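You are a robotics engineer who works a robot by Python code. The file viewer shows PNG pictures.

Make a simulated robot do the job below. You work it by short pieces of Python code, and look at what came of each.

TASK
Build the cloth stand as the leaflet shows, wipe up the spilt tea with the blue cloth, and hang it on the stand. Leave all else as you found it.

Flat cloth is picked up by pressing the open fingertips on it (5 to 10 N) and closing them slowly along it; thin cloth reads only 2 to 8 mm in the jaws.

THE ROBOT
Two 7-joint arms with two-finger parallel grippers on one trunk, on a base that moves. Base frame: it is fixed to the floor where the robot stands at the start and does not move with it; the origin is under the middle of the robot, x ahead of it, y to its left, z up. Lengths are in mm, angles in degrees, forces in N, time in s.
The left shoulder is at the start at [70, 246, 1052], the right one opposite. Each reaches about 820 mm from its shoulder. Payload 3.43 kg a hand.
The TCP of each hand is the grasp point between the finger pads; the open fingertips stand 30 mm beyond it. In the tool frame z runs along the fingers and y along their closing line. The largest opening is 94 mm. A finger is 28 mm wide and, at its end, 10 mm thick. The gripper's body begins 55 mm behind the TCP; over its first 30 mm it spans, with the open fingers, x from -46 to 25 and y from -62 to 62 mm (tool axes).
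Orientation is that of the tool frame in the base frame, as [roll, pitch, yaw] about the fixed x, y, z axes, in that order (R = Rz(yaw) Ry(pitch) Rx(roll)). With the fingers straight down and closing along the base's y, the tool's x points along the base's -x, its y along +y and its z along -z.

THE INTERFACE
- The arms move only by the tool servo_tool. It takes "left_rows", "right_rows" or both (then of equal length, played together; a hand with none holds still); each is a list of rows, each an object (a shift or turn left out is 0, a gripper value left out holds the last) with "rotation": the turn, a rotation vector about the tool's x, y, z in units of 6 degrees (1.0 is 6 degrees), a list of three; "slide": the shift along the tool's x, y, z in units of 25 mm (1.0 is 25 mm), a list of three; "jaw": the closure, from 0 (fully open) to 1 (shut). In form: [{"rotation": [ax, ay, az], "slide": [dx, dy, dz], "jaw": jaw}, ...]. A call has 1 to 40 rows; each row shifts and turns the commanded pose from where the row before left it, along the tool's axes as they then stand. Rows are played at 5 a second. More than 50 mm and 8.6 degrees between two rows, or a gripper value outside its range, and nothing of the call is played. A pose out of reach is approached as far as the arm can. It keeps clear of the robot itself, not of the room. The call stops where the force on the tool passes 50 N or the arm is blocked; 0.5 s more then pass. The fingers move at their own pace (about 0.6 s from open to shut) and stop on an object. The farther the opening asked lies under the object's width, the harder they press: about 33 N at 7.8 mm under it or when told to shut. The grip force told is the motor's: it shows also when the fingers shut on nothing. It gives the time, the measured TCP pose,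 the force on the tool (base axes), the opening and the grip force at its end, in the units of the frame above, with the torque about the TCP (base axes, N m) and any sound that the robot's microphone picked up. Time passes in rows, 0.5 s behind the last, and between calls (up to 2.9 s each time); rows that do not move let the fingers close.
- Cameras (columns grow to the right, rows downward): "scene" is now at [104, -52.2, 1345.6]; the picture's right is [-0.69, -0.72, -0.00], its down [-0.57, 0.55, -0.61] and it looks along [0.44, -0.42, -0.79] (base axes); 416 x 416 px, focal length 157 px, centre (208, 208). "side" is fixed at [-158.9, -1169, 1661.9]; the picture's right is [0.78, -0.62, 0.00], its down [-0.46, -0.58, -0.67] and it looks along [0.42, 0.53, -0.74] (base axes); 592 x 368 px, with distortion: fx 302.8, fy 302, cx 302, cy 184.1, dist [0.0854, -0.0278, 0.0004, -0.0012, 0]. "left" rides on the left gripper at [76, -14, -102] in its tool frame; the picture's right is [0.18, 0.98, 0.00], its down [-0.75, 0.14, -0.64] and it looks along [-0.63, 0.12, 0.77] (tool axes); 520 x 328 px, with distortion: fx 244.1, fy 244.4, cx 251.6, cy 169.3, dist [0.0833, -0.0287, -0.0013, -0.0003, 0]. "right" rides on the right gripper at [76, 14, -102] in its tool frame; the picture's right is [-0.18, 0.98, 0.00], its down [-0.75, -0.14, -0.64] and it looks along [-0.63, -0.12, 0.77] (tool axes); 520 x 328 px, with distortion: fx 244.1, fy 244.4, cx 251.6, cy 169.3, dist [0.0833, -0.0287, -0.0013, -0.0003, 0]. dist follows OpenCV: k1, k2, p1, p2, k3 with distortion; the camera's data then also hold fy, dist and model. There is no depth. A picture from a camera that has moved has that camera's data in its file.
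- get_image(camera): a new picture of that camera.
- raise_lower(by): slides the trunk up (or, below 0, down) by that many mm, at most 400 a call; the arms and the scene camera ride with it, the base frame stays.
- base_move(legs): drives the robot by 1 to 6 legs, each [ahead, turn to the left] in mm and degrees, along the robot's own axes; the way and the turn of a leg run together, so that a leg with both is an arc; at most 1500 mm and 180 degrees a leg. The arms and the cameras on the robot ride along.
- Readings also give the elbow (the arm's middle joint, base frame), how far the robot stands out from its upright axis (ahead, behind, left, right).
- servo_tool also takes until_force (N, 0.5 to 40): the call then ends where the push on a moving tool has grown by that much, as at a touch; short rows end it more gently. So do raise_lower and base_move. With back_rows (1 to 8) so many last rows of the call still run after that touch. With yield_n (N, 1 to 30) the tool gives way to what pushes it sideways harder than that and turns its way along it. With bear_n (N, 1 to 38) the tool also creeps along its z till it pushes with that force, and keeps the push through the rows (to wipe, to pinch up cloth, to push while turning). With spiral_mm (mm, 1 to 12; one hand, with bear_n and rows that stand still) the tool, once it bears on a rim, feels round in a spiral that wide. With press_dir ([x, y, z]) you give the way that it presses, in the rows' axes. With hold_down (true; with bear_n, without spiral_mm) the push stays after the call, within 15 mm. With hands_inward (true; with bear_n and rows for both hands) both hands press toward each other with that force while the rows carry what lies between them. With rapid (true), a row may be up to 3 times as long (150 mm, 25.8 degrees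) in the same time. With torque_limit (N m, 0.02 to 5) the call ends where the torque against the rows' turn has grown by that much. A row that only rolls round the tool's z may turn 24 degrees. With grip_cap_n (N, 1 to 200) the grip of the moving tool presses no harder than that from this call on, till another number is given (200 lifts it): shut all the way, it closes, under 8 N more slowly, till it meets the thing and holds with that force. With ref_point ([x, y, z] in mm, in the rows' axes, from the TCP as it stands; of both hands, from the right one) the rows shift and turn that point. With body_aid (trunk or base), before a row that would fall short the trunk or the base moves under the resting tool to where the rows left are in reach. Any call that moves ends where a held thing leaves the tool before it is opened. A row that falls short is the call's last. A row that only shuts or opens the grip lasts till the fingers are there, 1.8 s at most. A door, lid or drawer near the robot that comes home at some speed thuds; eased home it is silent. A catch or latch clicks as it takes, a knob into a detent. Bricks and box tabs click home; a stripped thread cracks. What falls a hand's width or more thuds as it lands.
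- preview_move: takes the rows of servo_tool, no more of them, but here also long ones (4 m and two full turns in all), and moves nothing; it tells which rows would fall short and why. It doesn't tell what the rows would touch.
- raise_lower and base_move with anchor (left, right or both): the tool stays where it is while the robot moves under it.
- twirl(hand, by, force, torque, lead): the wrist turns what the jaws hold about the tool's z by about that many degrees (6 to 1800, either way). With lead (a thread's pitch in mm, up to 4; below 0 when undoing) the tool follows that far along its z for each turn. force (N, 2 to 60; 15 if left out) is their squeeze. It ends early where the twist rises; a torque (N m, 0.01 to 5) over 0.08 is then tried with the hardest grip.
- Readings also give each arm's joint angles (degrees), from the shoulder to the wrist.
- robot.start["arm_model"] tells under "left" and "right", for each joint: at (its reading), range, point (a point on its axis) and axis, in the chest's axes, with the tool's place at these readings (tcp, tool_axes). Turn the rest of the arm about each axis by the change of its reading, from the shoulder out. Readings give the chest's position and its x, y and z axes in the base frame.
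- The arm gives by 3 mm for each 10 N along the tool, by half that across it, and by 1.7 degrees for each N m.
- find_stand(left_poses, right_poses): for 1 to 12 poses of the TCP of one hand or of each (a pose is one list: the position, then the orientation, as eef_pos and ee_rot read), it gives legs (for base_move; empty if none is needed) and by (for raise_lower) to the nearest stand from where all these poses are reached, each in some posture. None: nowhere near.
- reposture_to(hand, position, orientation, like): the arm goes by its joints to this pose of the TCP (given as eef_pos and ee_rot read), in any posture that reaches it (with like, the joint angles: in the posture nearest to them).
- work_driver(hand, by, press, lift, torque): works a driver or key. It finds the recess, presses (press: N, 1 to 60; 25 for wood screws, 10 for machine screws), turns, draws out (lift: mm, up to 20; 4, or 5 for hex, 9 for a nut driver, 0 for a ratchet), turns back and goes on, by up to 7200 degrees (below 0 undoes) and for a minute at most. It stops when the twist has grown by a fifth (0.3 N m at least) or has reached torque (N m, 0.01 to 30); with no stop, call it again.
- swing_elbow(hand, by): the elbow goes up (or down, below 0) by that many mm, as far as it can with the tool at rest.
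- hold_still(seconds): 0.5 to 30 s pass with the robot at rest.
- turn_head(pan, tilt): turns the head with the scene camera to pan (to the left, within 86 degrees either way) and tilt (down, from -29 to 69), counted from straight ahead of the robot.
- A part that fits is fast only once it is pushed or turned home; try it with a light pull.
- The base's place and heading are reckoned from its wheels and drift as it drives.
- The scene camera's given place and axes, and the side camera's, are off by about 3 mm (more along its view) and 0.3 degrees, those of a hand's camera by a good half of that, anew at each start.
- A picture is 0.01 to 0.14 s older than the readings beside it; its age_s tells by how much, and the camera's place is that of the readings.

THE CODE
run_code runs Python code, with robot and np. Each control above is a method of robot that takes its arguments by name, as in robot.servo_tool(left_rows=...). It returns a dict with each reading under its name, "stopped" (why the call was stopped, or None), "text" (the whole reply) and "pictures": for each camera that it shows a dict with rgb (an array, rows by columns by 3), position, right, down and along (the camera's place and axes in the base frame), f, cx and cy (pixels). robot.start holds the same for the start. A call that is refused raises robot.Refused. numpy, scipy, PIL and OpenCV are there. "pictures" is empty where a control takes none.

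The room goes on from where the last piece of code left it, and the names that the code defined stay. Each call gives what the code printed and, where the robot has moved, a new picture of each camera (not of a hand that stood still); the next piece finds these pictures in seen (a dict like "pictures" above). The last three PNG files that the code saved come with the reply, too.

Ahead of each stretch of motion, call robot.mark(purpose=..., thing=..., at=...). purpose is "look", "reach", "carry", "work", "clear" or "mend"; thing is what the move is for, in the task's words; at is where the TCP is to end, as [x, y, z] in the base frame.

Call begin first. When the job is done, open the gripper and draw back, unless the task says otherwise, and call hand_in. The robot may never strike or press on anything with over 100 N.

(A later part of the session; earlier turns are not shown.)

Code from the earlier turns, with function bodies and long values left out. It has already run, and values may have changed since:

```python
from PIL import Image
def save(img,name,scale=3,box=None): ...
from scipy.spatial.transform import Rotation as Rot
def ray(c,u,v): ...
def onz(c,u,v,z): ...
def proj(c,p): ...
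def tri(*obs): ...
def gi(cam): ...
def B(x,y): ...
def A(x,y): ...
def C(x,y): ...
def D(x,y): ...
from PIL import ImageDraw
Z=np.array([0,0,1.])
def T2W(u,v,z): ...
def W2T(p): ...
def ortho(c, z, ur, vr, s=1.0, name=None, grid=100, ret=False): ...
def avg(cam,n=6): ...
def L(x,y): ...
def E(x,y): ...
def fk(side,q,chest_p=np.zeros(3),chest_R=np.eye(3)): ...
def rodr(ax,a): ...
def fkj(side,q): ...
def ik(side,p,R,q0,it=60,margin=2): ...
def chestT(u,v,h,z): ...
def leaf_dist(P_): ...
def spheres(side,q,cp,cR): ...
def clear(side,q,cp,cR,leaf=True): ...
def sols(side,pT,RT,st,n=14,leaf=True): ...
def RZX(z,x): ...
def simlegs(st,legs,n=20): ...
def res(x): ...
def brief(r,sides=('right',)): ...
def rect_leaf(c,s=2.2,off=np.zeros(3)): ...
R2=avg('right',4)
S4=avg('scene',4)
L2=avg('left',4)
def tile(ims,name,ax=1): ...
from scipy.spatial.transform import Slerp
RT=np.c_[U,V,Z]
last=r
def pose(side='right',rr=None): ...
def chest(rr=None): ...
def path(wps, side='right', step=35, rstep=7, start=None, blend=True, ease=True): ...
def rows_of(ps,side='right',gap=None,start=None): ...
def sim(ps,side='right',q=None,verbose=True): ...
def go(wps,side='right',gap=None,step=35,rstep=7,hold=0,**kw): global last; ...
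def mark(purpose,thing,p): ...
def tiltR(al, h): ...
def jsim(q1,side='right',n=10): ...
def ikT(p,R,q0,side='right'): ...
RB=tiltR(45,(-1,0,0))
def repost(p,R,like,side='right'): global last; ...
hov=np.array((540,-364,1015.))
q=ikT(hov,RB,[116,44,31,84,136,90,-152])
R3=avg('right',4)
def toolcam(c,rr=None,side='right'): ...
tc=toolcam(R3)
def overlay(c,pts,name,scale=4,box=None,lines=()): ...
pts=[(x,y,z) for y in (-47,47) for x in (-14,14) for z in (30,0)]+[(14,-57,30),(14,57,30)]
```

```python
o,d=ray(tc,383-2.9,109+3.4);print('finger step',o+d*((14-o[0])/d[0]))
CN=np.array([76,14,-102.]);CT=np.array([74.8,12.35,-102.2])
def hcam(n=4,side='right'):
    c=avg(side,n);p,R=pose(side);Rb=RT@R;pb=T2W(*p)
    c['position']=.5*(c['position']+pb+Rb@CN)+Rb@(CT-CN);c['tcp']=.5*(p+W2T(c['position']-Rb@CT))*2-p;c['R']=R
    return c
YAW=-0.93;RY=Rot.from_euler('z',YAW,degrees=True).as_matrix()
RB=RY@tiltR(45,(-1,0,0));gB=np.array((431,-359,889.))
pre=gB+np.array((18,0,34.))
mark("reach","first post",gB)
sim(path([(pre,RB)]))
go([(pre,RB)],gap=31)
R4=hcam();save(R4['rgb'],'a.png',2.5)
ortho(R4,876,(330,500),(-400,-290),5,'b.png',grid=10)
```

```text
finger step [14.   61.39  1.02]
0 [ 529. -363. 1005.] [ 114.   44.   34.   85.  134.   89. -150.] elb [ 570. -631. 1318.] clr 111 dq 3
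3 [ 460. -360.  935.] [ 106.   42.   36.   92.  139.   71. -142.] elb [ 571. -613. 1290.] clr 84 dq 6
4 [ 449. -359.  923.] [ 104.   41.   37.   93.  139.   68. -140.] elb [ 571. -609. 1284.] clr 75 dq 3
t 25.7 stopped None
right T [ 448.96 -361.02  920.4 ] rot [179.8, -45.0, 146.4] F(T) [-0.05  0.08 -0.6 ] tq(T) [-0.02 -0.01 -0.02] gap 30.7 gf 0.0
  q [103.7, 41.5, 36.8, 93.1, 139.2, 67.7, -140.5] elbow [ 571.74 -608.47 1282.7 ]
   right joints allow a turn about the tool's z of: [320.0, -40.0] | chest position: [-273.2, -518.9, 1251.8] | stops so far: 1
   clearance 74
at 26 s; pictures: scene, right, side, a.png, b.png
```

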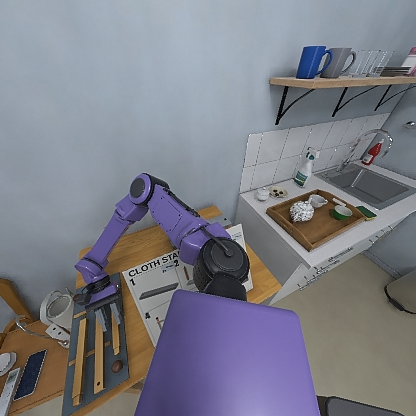

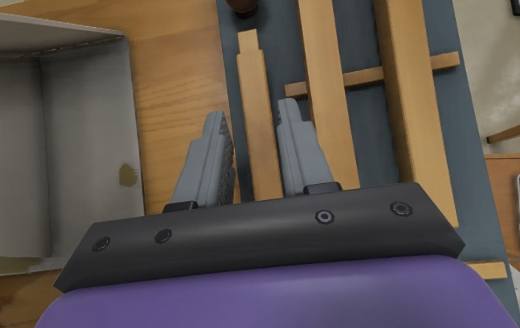

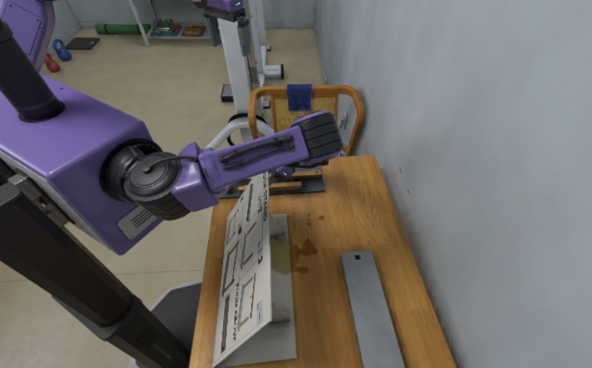

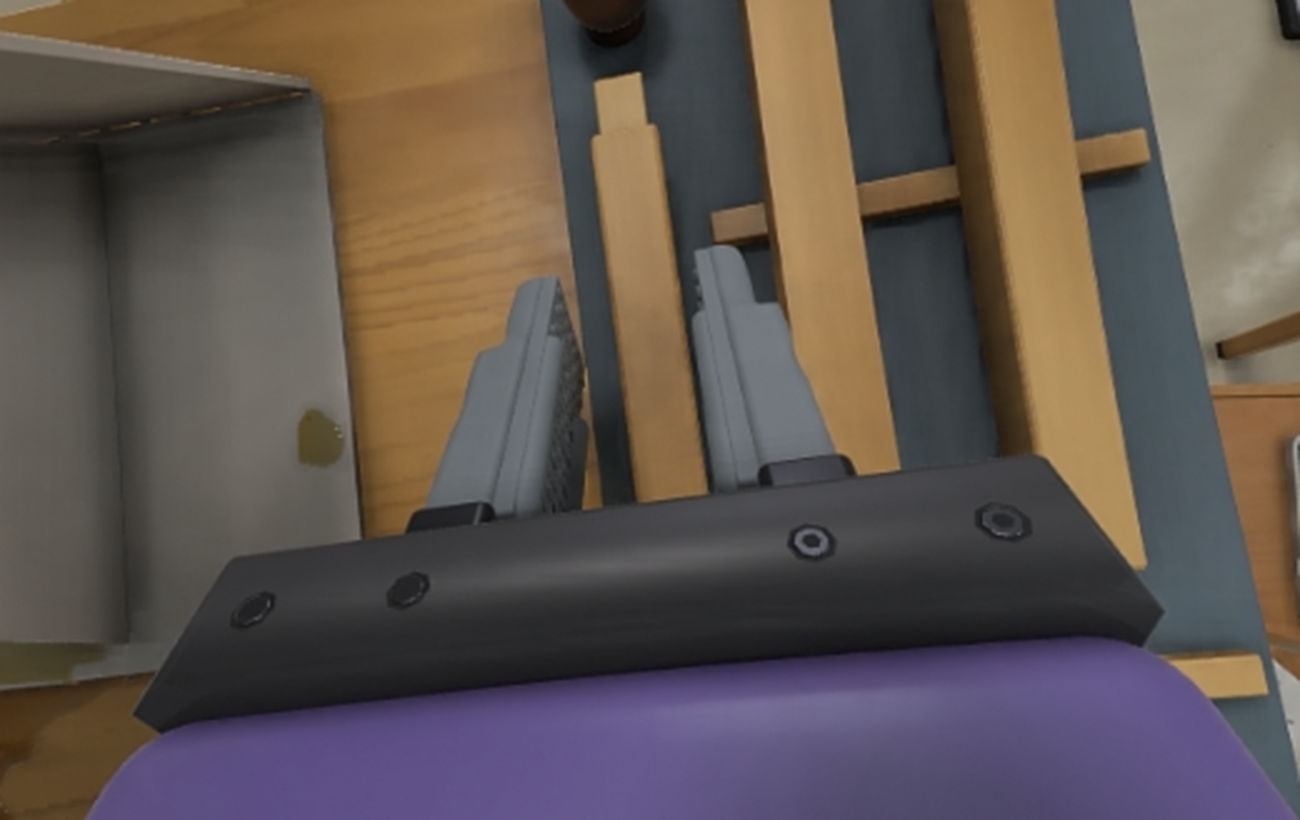

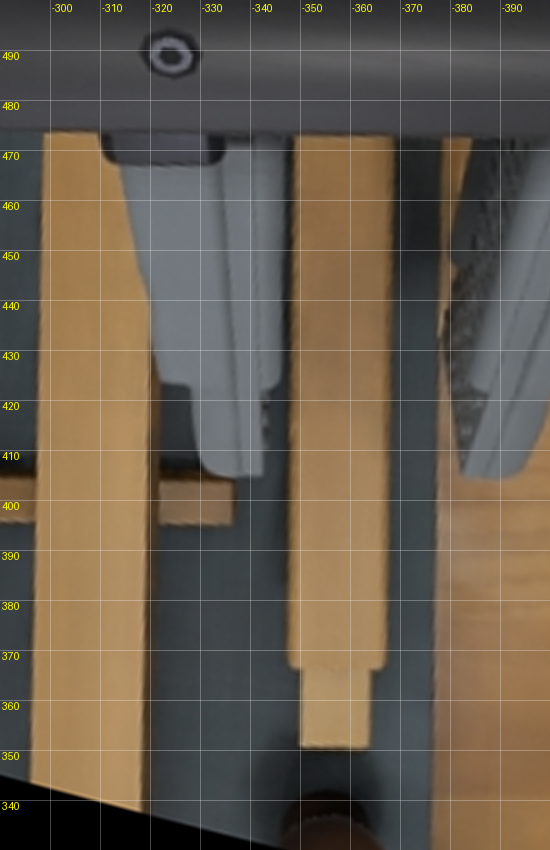

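```python
ps=path([((431,-358.5,893),RB)],step=12)+[(np.array((431,-358.5,z)),RB) for z in (891,889,887,885,883)]
last=robot.servo_tool(right_rows=rows_of(ps),until_force=2.5);brief(last)
```

```text
t 28.4 stopped stopped in row 8 (right hand): the force on the tool changed by as much as was asked; the commanded pose now lies on the row's line, as far along as the tool got
right T [ 432.44 -357.44  890.  ] rot [179.9, -45.0, 145.9] F(T) [-0.12 -0.55  0.7 ] tq(T) [ 0.03 -0.01  0.01] gap 30.7 gf 0.0
  q [98.2, 39.5, 38.6, 91.4, 140.1, 63.3, -139.4] elbow [ 568.3  -597.12 1259.4 ]
   right joints allow a turn about the tool's z of: [320.0, -40.0] | chest position: [-273.2, -518.6, 1251.7] | stops so far: 1 | stopped in row 8 (right hand): the force on the tool changed by as much as was asked; the commanded pose now lies on the row's line, as far along as the tool got
at 28 s; pictures: scene, right, side
```

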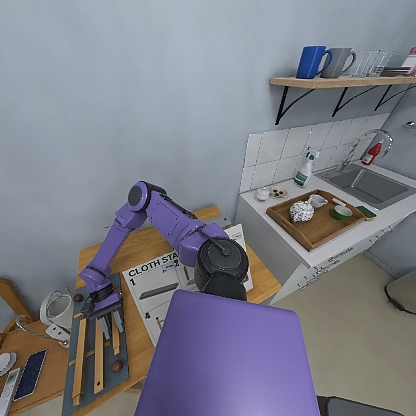

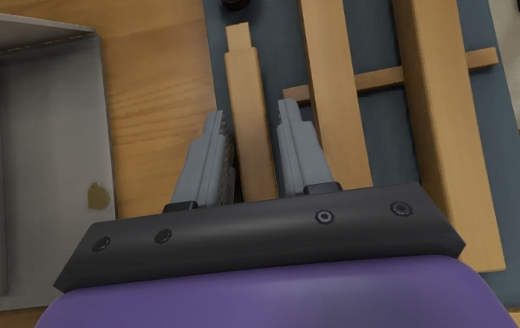

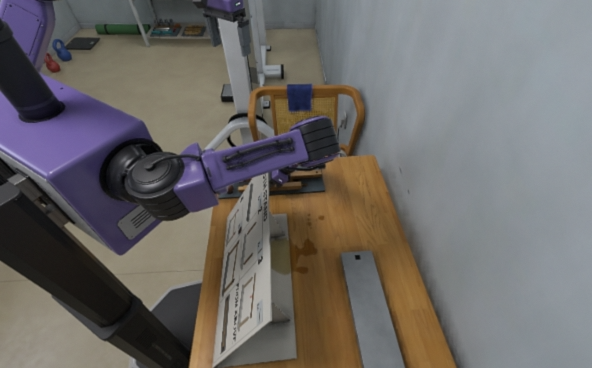

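```python
R5=hcam()
p,R=pose()
last=robot.servo_tool(right_rows=[{'slide':(R.T@np.array([0,0,.5])/25).tolist(),'jaw':.74},{'jaw':1.0},{}]);brief(last)
R6=hcam();save(R6['rgb'],'a.png',4,(140,0,400,230))
tile([ortho(c,877,(330,480),(-400,-310),5,grid=10) for c in (R4,R5,R6)],'b.png')
print(R5['tcp'],R6['tcp'],W2T(R4['position']),W2T(R5['position']))
```

```text
t 29.3 stopped None
right T [ 432.31 -356.69  891.7 ] rot [-179.8, -45.0, 145.8] F(T) [-0.47  0.17  2.4 ] tq(T) [0.03 0.23 0.05] gap 19.3 gf 33.1
  q [98.3, 39.4, 38.6, 91.3, 140.0, 63.7, -139.3] elbow [ 568.62 -595.23 1262.8 ]
   right joints allow a turn about the tool's z of: [320.0, -40.0] | chest position: [-273.5, -518.8, 1251.8] | stops so far: 1
[ 432.31 -356.77  889.91] [ 432.22 -355.95  891.78] [ 467.5  -348.25 1046.04] [ 451.93 -344.97 1015.08]
at 29 s; pictures: scene, right, side, a.png, b.png
```

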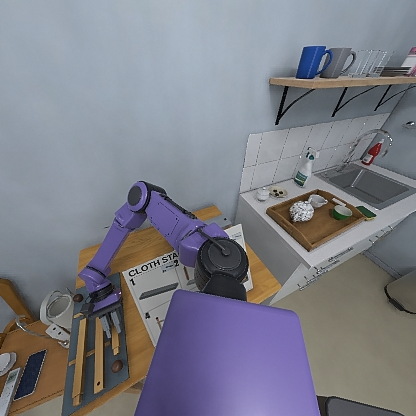

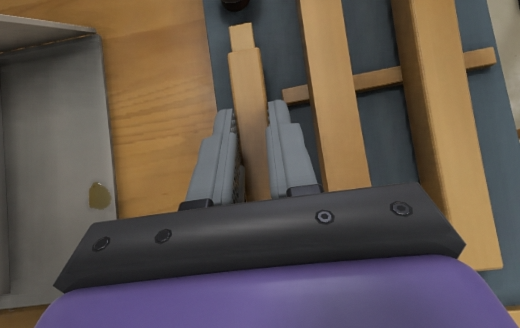

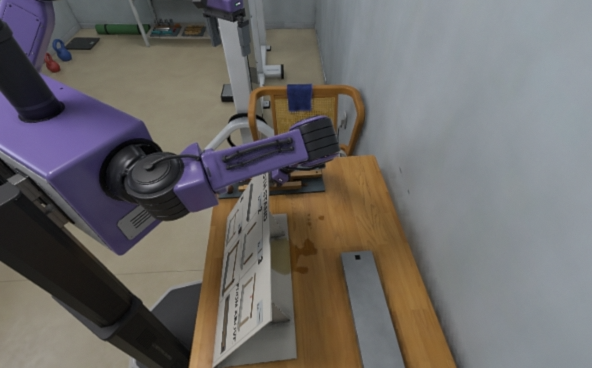

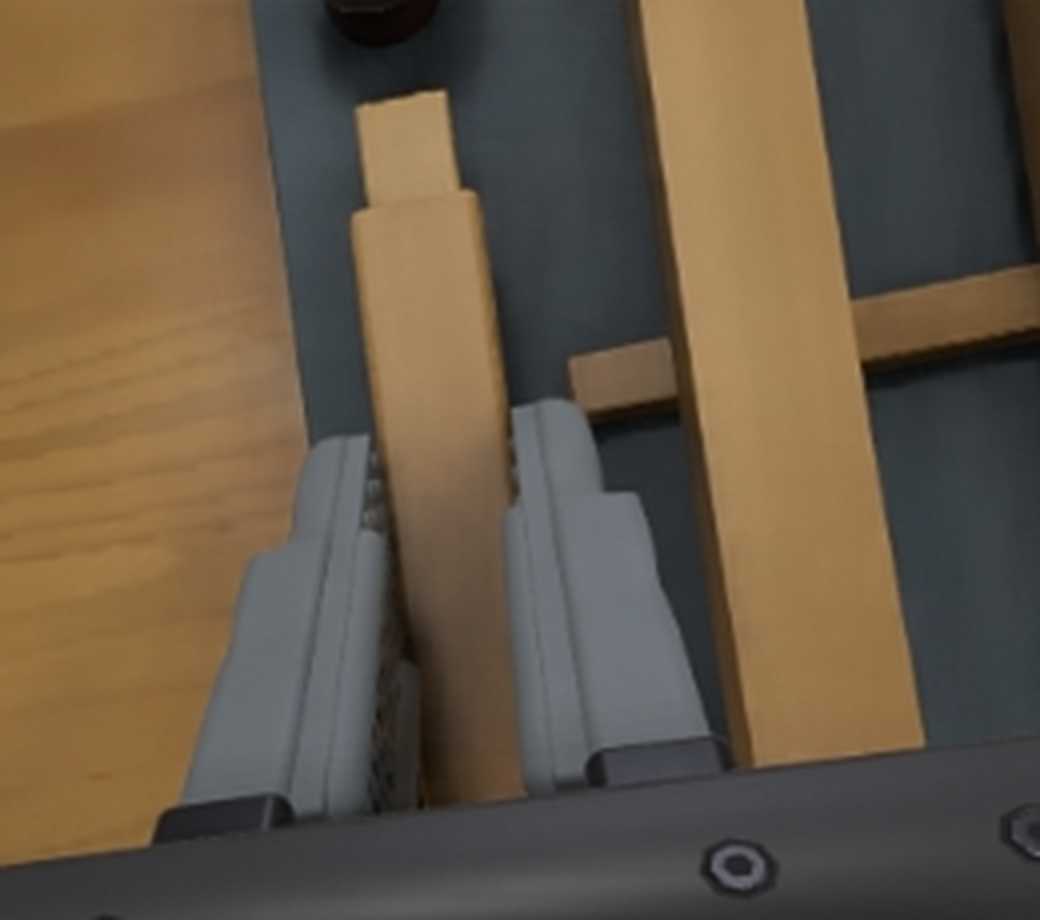

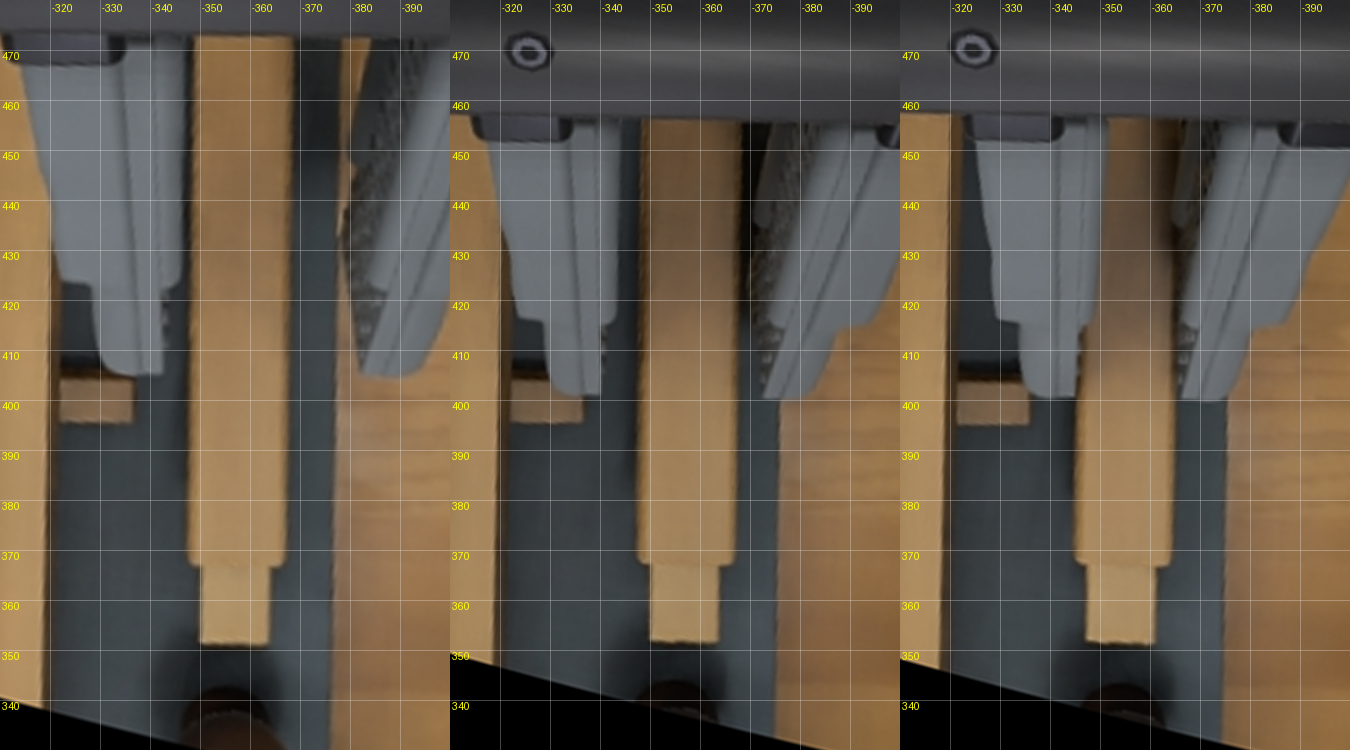

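```python
TIP=np.array([41.8,0,75.0])
RH=RY@RZX((0,-1,-1),(0,1,-1))
def tcp_for(tip,R,loc=None): return np.array(tip,float)-R@(TIP if loc is None else loc)
def sl(R0,R1,s): return Slerp([0,1],Rot.from_matrix([R0,R1]))(s).as_matrix()
p,R=pose()
wps=[(p+[5,0,55],R),((590,-385,1005),sl(R,RH,.4)),(tcp_for((655,-560,935),RH),RH)]
ps=path(wps);q=sim(ps);print(len(ps))
print([ (a+b@TIP).round().tolist() for a,b in ps[::2]])
print(robot.preview_move(right_rows=rows_of(ps))['text'])
sim(path([(tcp_for((690,-983,870),RH),RH)],start=ps[-1]),q=q)
```

```text
0 [ 434. -357.  909.] [ 101.   40.   38.   93.  139.   65. -138.] elb [ 570. -603. 1274.] clr 65 dq 3
3 [ 479. -364.  962.] [ 115.   42.   31.   97.  135.   69. -126.] elb [ 566. -622. 1325.] clr 79 dq 6
6 [ 544. -377.  988.] [ 124.   38.   23.   93.  131.   74. -111.] elb [ 552. -617. 1363.] clr 93 dq 4
9 [ 596. -398. 1006.] [130.  31.  15.  90. 127.  78. -98.] elb [ 534. -602. 1390.] clr 107 dq 5
12 [ 615. -442. 1010.] [134.  25.   6.  94. 123.  77. -81.] elb [ 515. -589. 1412.] clr 101 dq 5
15 [ 633. -486. 1013.] [134.  19.  -1.  95. 121.  79. -66.] elb [ 498. -565. 1421.] clr 105 dq 5
18 [ 652. -529. 1017.] [130.  13.  -8.  94. 119.  83. -54.] elb [ 488. -538. 1412.] clr 118 dq 4
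19 [ 655. -537. 1018.] [130.  12.  -9.  94. 119.  84. -52.] elb [ 487. -534. 1409.] clr 121 dq 2
20
[[351.0, -355.0, 885.0], [376.0, -355.0, 925.0], [425.0, -358.0, 930.0], [477.0, -362.0, 936.0], [527.0, -372.0, 940.0], [556.0, -400.0, 936.0], [580.0, -435.0, 931.0], [604.0, -471.0, 929.0], [628.0, -510.0, 930.0], [650.0, -550.0, 934.0]]
every row is in reach
0 [ 657. -553. 1015.] [131.  13. -10.  96. 118.  82. -52.] elb [ 489. -541. 1412.] clr 123 dq 2
3 [ 665. -650. 1000.] [135.  20. -20. 105. 114.  69. -48.] elb [ 505. -581. 1421.] clr 135 dq 4
6 [ 673. -748.  985.] [137.  27. -32. 109. 109.  57. -46.] elb [ 521. -618. 1418.] clr 124 dq 4
9 [ 681. -846.  970.] [137.  35. -44. 107. 105.  46. -45.] elb [ 538. -657. 1402.] clr 109 dq 4
12 [ 689. -943.  955.] [137.  45. -54.  99. 103.  38. -49.] elb [ 552. -704. 1377.] clr 94 dq 4
13 [ 690. -960.  953.] [137.  47. -55.  97. 103.  37. -50.] elb [ 554. -713. 1372.] clr 91 dq 2
at 29 s; pictures: scene, side
```

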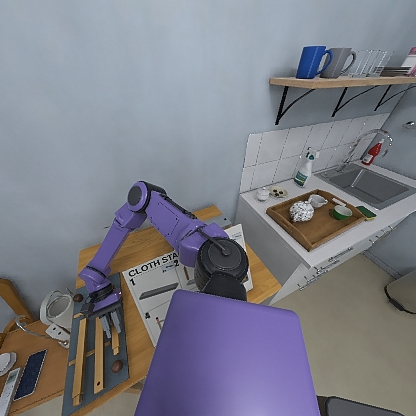

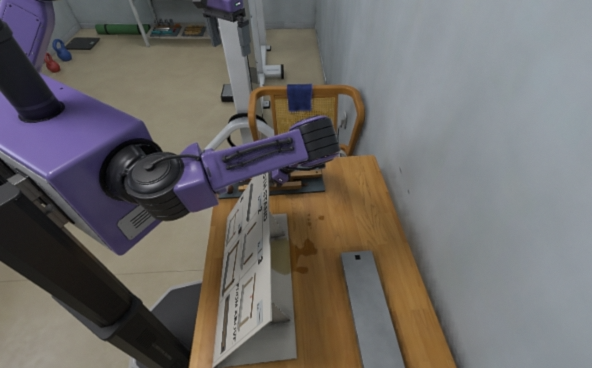

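```python
mark("carry","first post",tcp_for((691,-983,857),RH))
go(wps)
R7=hcam();save(R7['rgb'],'a.png',4,(100,0,420,230))
```

```text
t 33.8 stopped None
right T [ 654.03 -536.91 1016.  ] rot [179.5, 44.8, 55.9] F(T) [-0.05  0.08 -0.9 ] tq(T) [0.04 0.04 0.  ] gap 19.3 gf 33.0
  q [129.9, 12.2, -9.0, 94.3, 118.9, 83.5, -51.6] elbow [ 486.38 -535.25 1408.2 ]
   right joints allow a turn about the tool's z of: [250.0, -120.0] | chest position: [-273.1, -518.9, 1252.1] | stops so far: 1
   clearance 120
at 34 s; pictures: scene, right, side, a.png
```

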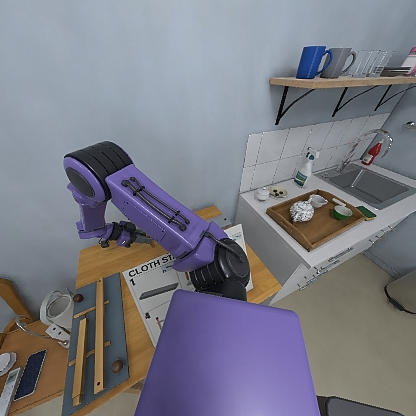

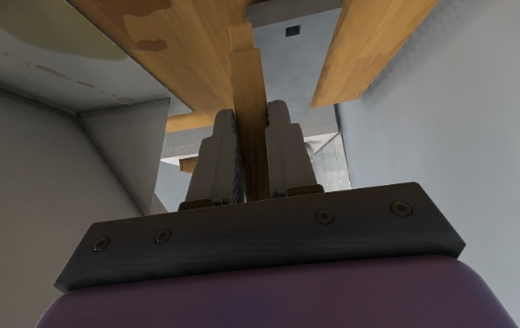

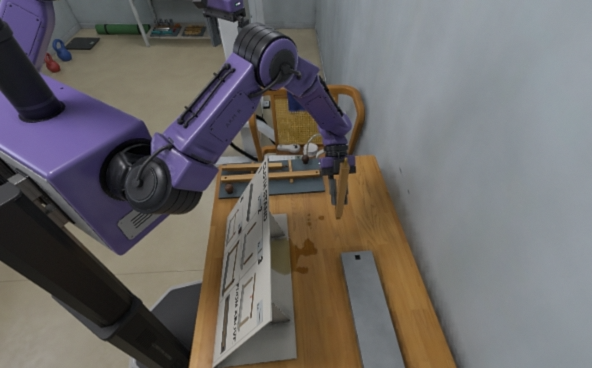

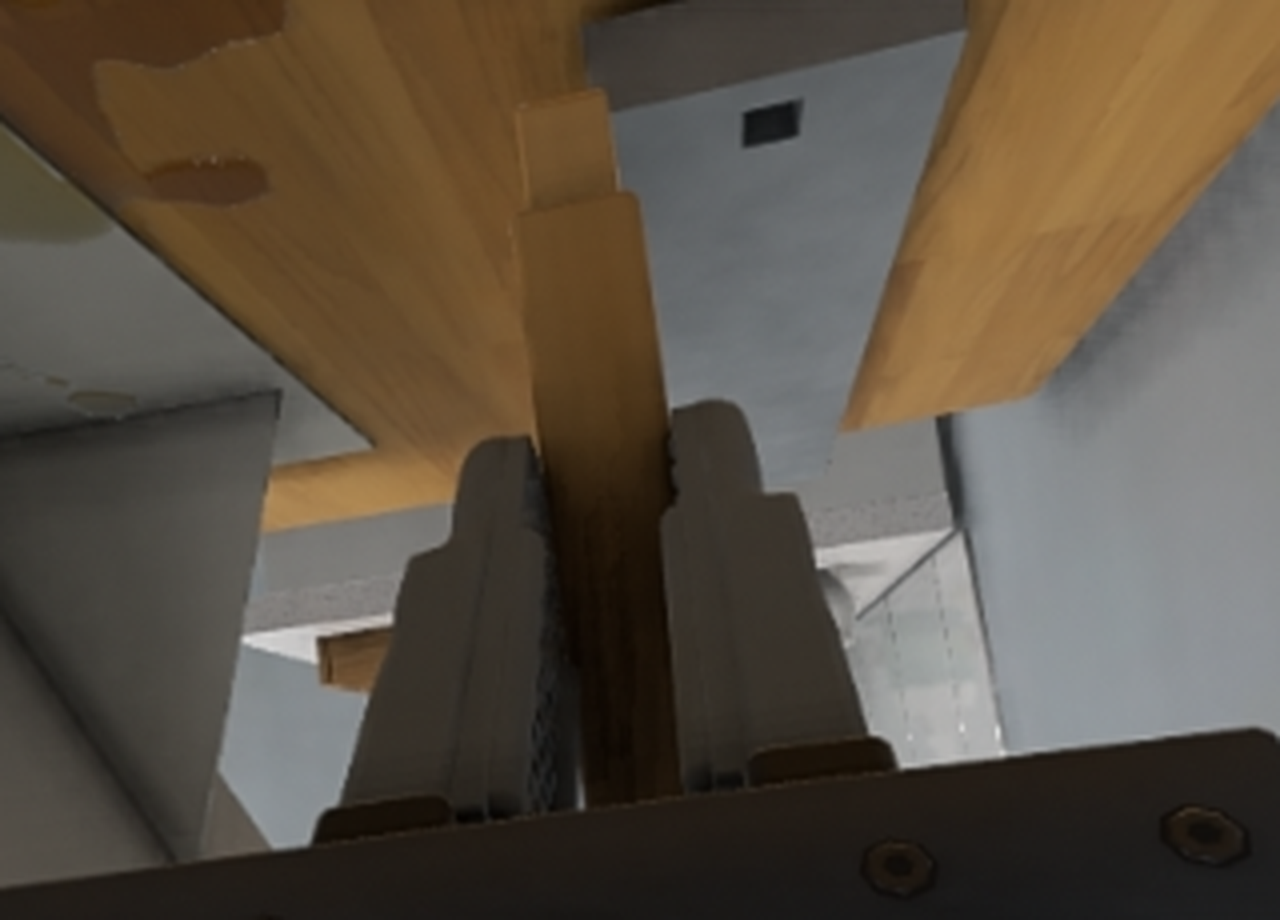

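```python
def fixcam(c,R):
    d=dict(c);d['position']=c['position']+RT@R@(CT-CN);return d
R2c=fixcam(R2,np.array([[-0.613,-0.79,0],[-0.79,0.613,0],[0,0,-1.]]))
def dark_centroid(c,box,thr=None):
    g=c['rgb'].astype(float).mean(2)[box[1]:box[3],box[0]:box[2]]
    bg=np.median(np.r_[g[0],g[-1],g[:,0],g[:,-1]]);lo=np.percentile(g,12)
    w=np.clip((bg-g)/(bg-lo)*1.4-.2,0,1);yy,xx=np.mgrid[box[1]:box[3],box[0]:box[2]]
    return (w*xx).sum()/w.sum(),(w*yy).sum()/w.sum()
a=dark_centroid(R2c,(163,16,184,37));b=dark_centroid(R7,(282,22,304,40));print(a,b)
p,e=tri((R2c,*a),(R7,*b));print('H1',W2T(p),e)
zB=W2T(p)[2]
tile([ortho(c,zB,(630,790),(-760,-620),3.4,grid=20) for c in (R2c,R7)],'a.png')
ortho(R7,zB,(630,790),(-1040,-620),3.2,'b.png',grid=20)
ortho(R7,854,(330,700),(-900,-560),3,'c.png',grid=50)
```

```text
(np.float64(172.69228940486568), np.float64(26.032079602187178)) (np.float64(292.2997103800639), np.float64(30.45146553380441))
H1 [ 696.93 -660.81  874.71] [0.8, 0.8]
at 34 s; pictures: a.png, b.png, c.png
```

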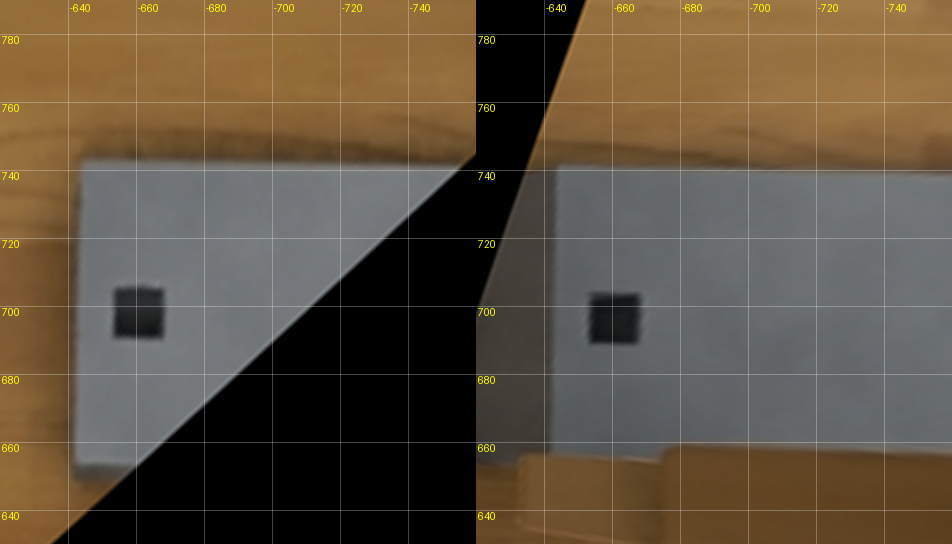

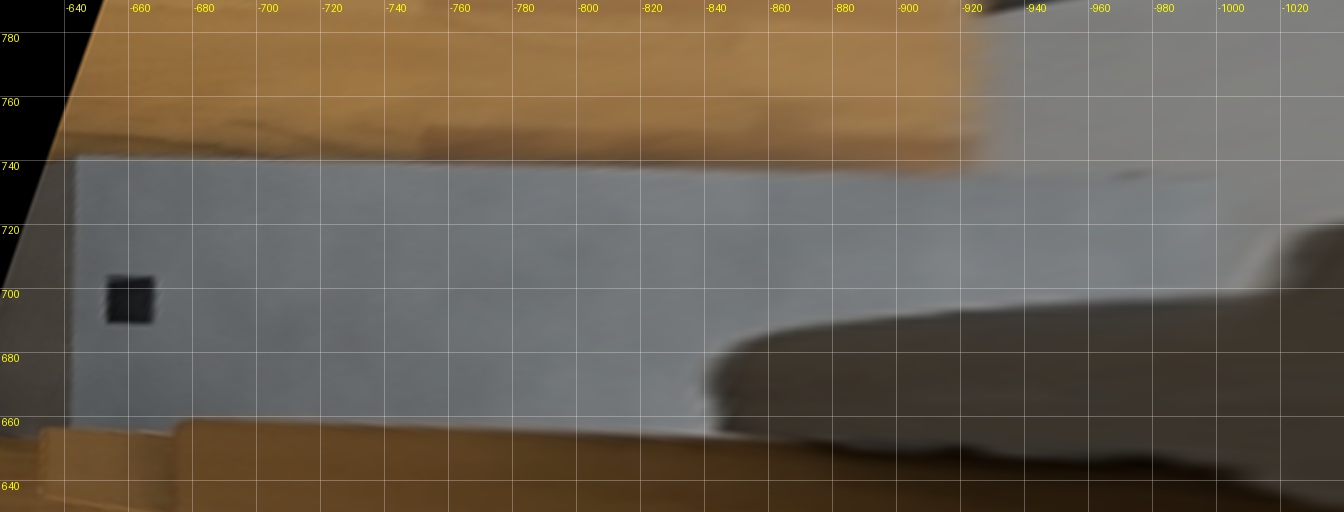

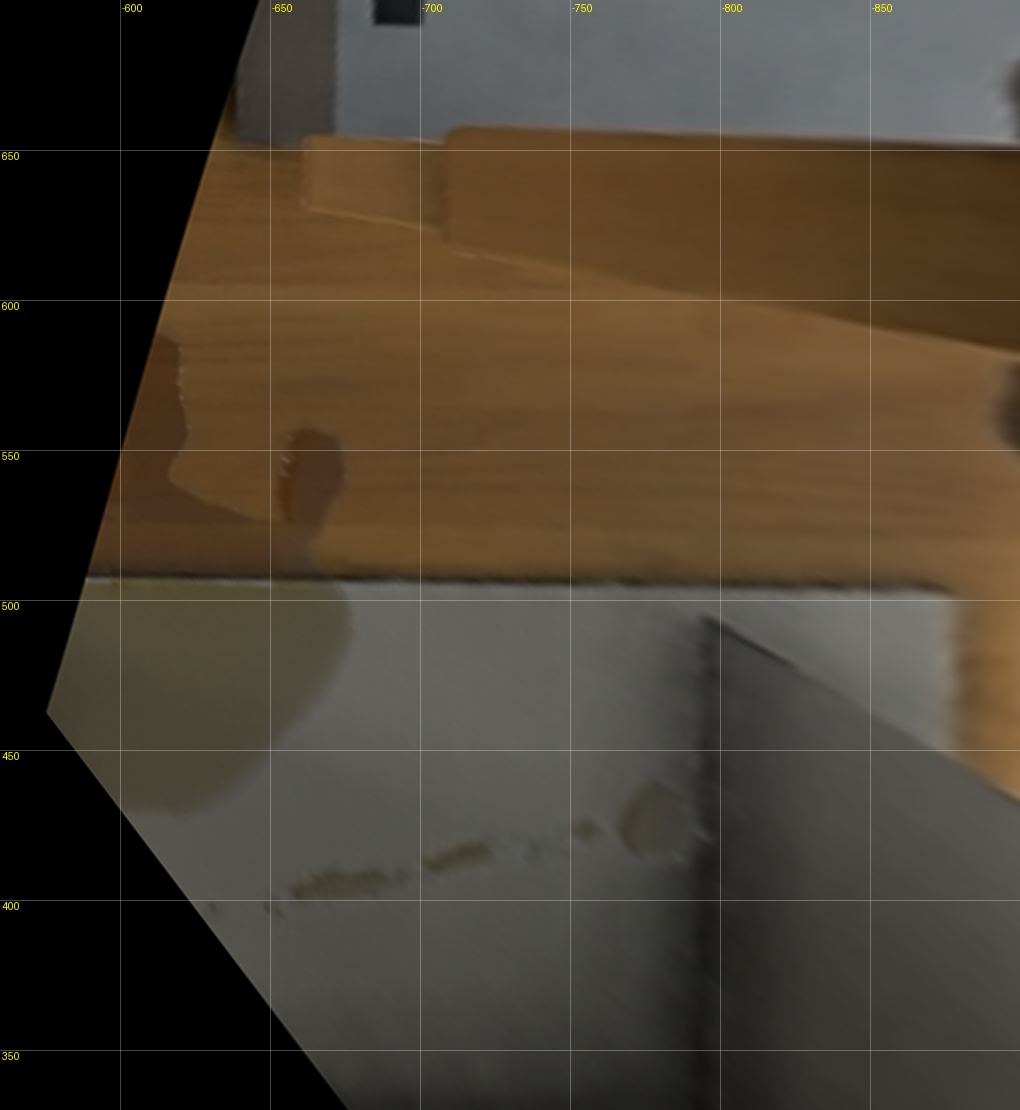

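```python
H1=np.array((696.6,-660.8,874.7));YAW=-1.05;RY=Rot.from_euler('z',YAW,degrees=True).as_matrix();RH=RY@RZX((0,-1,-1),(0,1,-1))
H2=H1+RY@np.array([0,-323,0]);print(H2)
go([(tcp_for(H2+[0,30,30],RH),RH),(tcp_for(H2+[0,0,11],RH),RH)])
R8=hcam();
def showtip(c,H,name):
    pts=[H+RY@np.array([a,b,0]) for a,b in ((-7.5,-7.5),(7.5,-7.5),(7.5,7.5),(-7.5,7.5))]
    t=c['tcp']+c['R']@TIP;ax=c['R']@np.array([[.707,0,-.707],[0,1,0]]).T
    pts+= [t+ax@np.array([a,b]) for a,b in ((7,7),(7,-7))]
    overlay(c,[T2W(*p) for p in pts],name,10,(190,0,300,70));print('tip',t)
showtip(R8,H2,'a.png')
ortho(R8,874.7,(650,730),(-1020,-950),8,'b.png',grid=10)
```

```text
[ 690.68 -983.75  874.7 ]
t 37.2 stopped None
right T [ 689.22 -959.76  968.4 ] rot [179.8, 45.0, 55.6] F(T) [ 0.75  0.49 -0.1 ] tq(T) [-0.01  0.04 -0.01] gap 19.3 gf 32.6
  q [141.0, 45.5, -57.5, 99.1, 102.1, 38.3, -51.1] elbow [ 547.82 -717.61 1386.1 ]
   right joints allow a turn about the tool's z of: [250.0, -120.0] | chest position: [-272.6, -518.1, 1252.3] | stops so far: 1
   clearance 108
tip [ 688.19 -982.49  886.1 ]
at 37 s; pictures: scene, right, side, a.png, b.png
```

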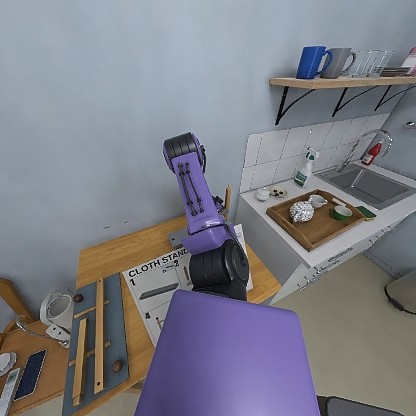

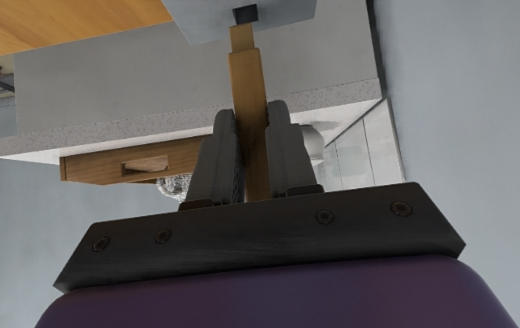

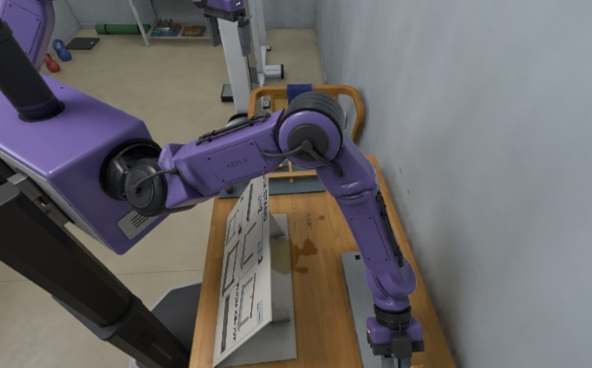

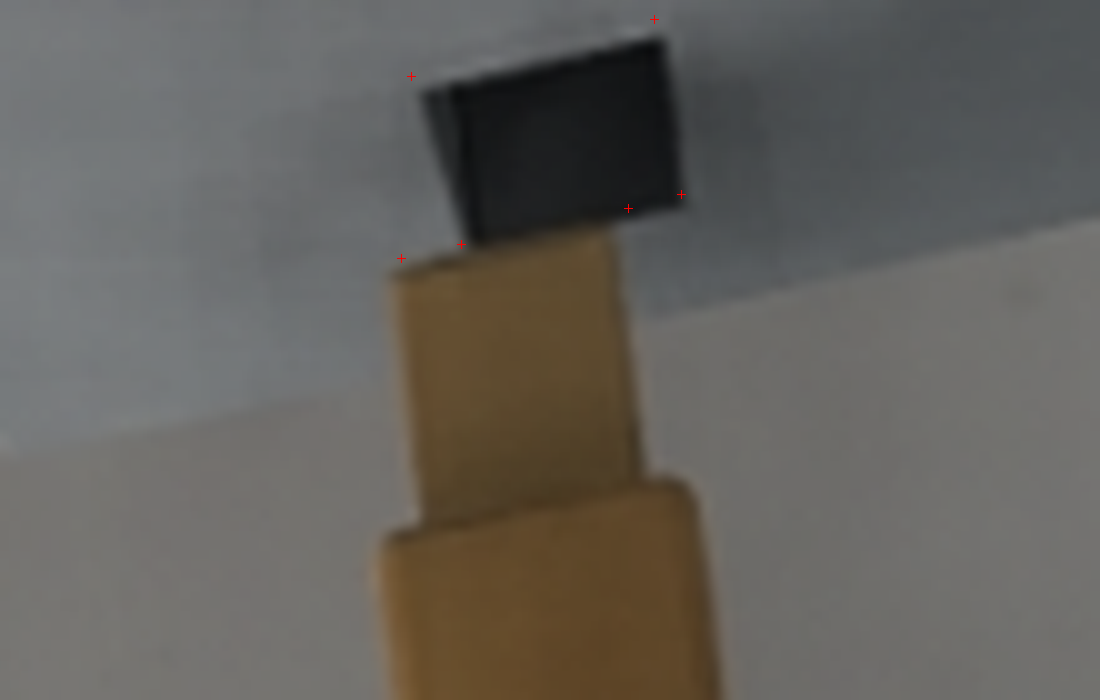

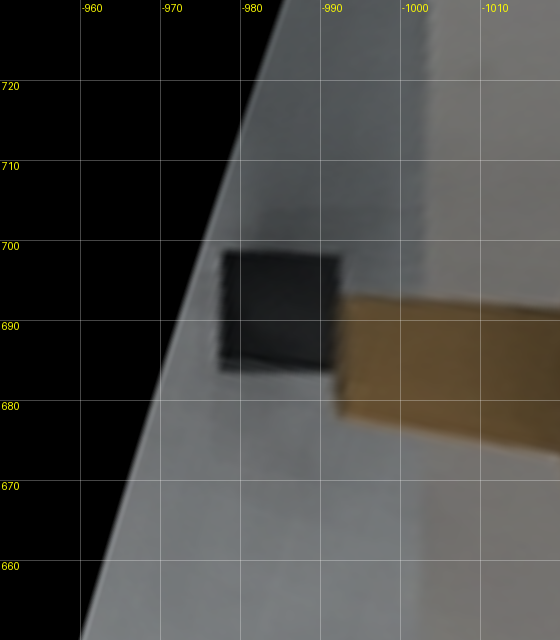

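```python
H2=np.array((691.1,-985.0,874.7))
p,R=pose();d=np.array([3.3,-1.7,0])
ps=[(p+d+[0,0,-4],RH),(p+d+[0,0,-8],RH),(p+d+[0,0,-11],RH)]
last=robot.servo_tool(right_rows=rows_of(ps),until_force=4);brief(last)
R9=hcam();showtip(R9,H2,'a.png')
```

```text
t 39.2 stopped stopped in row 3 (right hand): the force on the tool changed by as much as was asked; the commanded pose now lies on the row's line, as far along as the tool got
right T [ 692.25 -963.52  959.8 ] rot [-179.7, 45.4, 55.9] F(T) [0.01 0.72 1.2 ] tq(T) [-0.03  0.01 -0.02] gap 19.3 gf 33.0
  q [139.4, 47.7, -56.0, 96.7, 101.6, 39.1, -51.3] elbow [ 552.64 -720.08 1377.4 ]
   right joints allow a turn about the tool's z of: [250.0, -120.0] | chest position: [-272.9, -518.1, 1252.2] | stops so far: 1 | stopped in row 3 (right hand): the force on the tool changed by as much as was asked; the commanded pose now lies on the row's line, as far along as the tool got
tip [ 691.37 -987.    877.2 ]
at 39 s; pictures: scene, right, side, a.png
```

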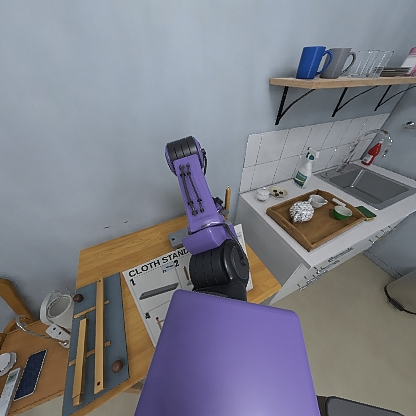

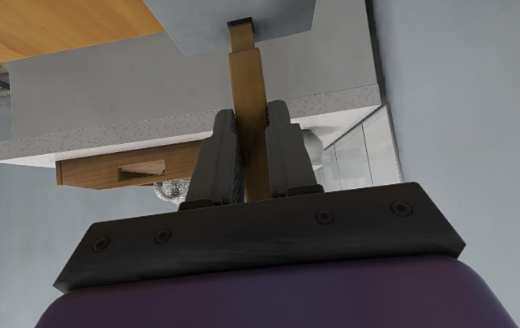

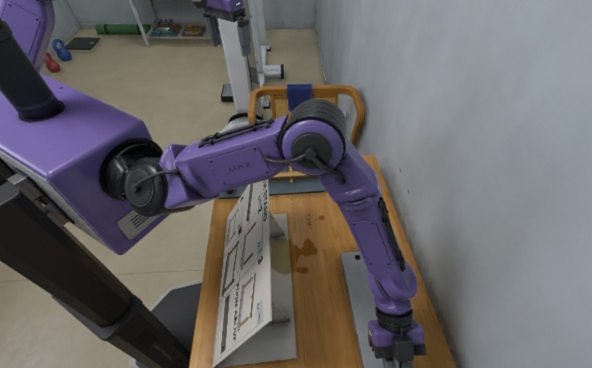

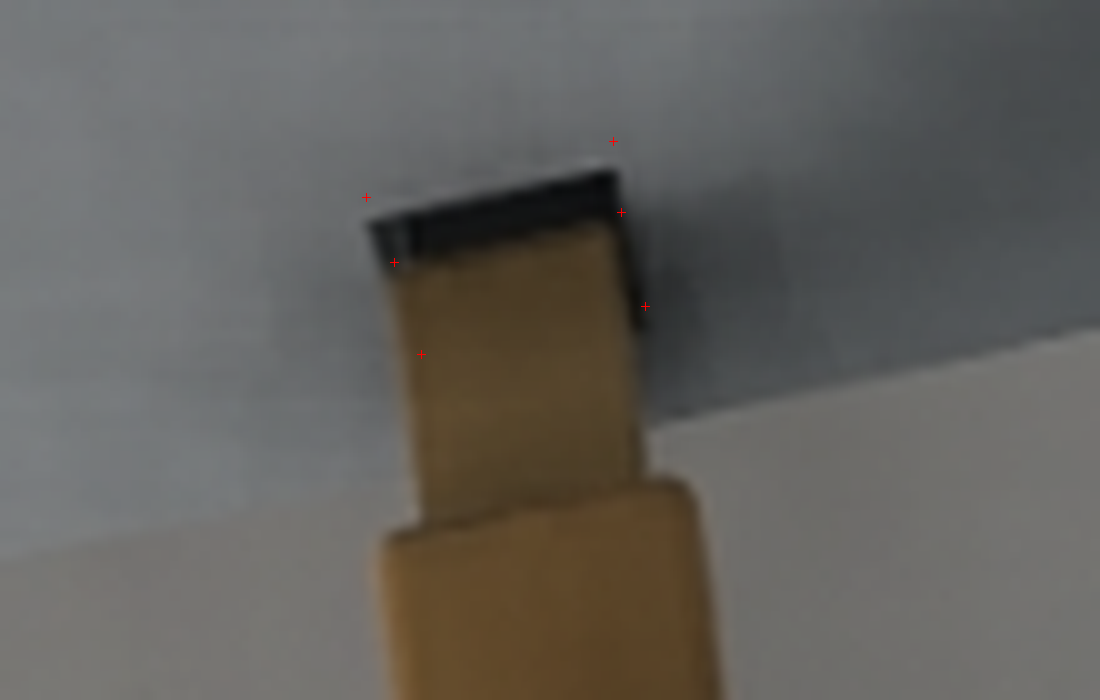

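```python
p,R=pose()
mark("work","first post",p+[0.3,3.7,-18])
last=robot.servo_tool(right_rows=[{'slide':(R.T@np.array([0.3,3.7,.4])/25).tolist()}]);brief(last)
R10=hcam();showtip(R10,H2,'a.png')
p,R=pose();dn=(R.T@-Z).tolist()
last=robot.servo_tool(right_rows=[{} for _ in range(5)],bear_n=20,spiral_mm=3,press_dir=dn);brief(last)
R11=hcam();showtip(R11,H2,'b.png')
```

```text
t 39.9 stopped None
right T [ 691.69 -959.71  960.1 ] rot [-179.7, 45.4, 55.8] F(T) [-0.5  -0.33 -0.2 ] tq(T) [ 0.02 -0.02 -0.01] gap 19.3 gf 33.1
  q [139.5, 47.2, -55.8, 97.2, 101.5, 39.2, -50.9] elbow [ 549.9  -720.07 1377.  ]
   right joints allow a turn about the tool's z of: [250.0, -120.0] | chest position: [-272.7, -518.2, 1252.2] | stops so far: 1
tip [ 690.76 -982.98  877.45]
t 45.7 stopped stopped in row 5 (right hand): it sank and bears again, or is held from two sides; the commanded pose is now the measured one
right T [ 693.01 -958.26  940.1 ] rot [-179.5, 48.1, 56.1] F(T) [-2.71  0.5   8.1 ] tq(T) [ 0.09  0.18 -0.04] gap 19.3 gf 33.2
  q [133.1, 49.5, -50.3, 94.4, 97.6, 41.7, -46.7] elbow [ 559.26 -714.11 1357.3 ]
   right joints allow a turn about the tool's z of: [250.0, -120.0] | the right tool went since the first touch: [2.3, 1.1, -17.6] | chest position: [-274.9, -516.9, 1252.8] | stops so far: 1 | stopped in row 5 (right hand): it sank and bears again, or is held from two sides; the commanded pose is now the measured one
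tip [ 691.68 -984.55  858.97]
at 46 s; pictures: scene, right, side, a.png, b.png
```

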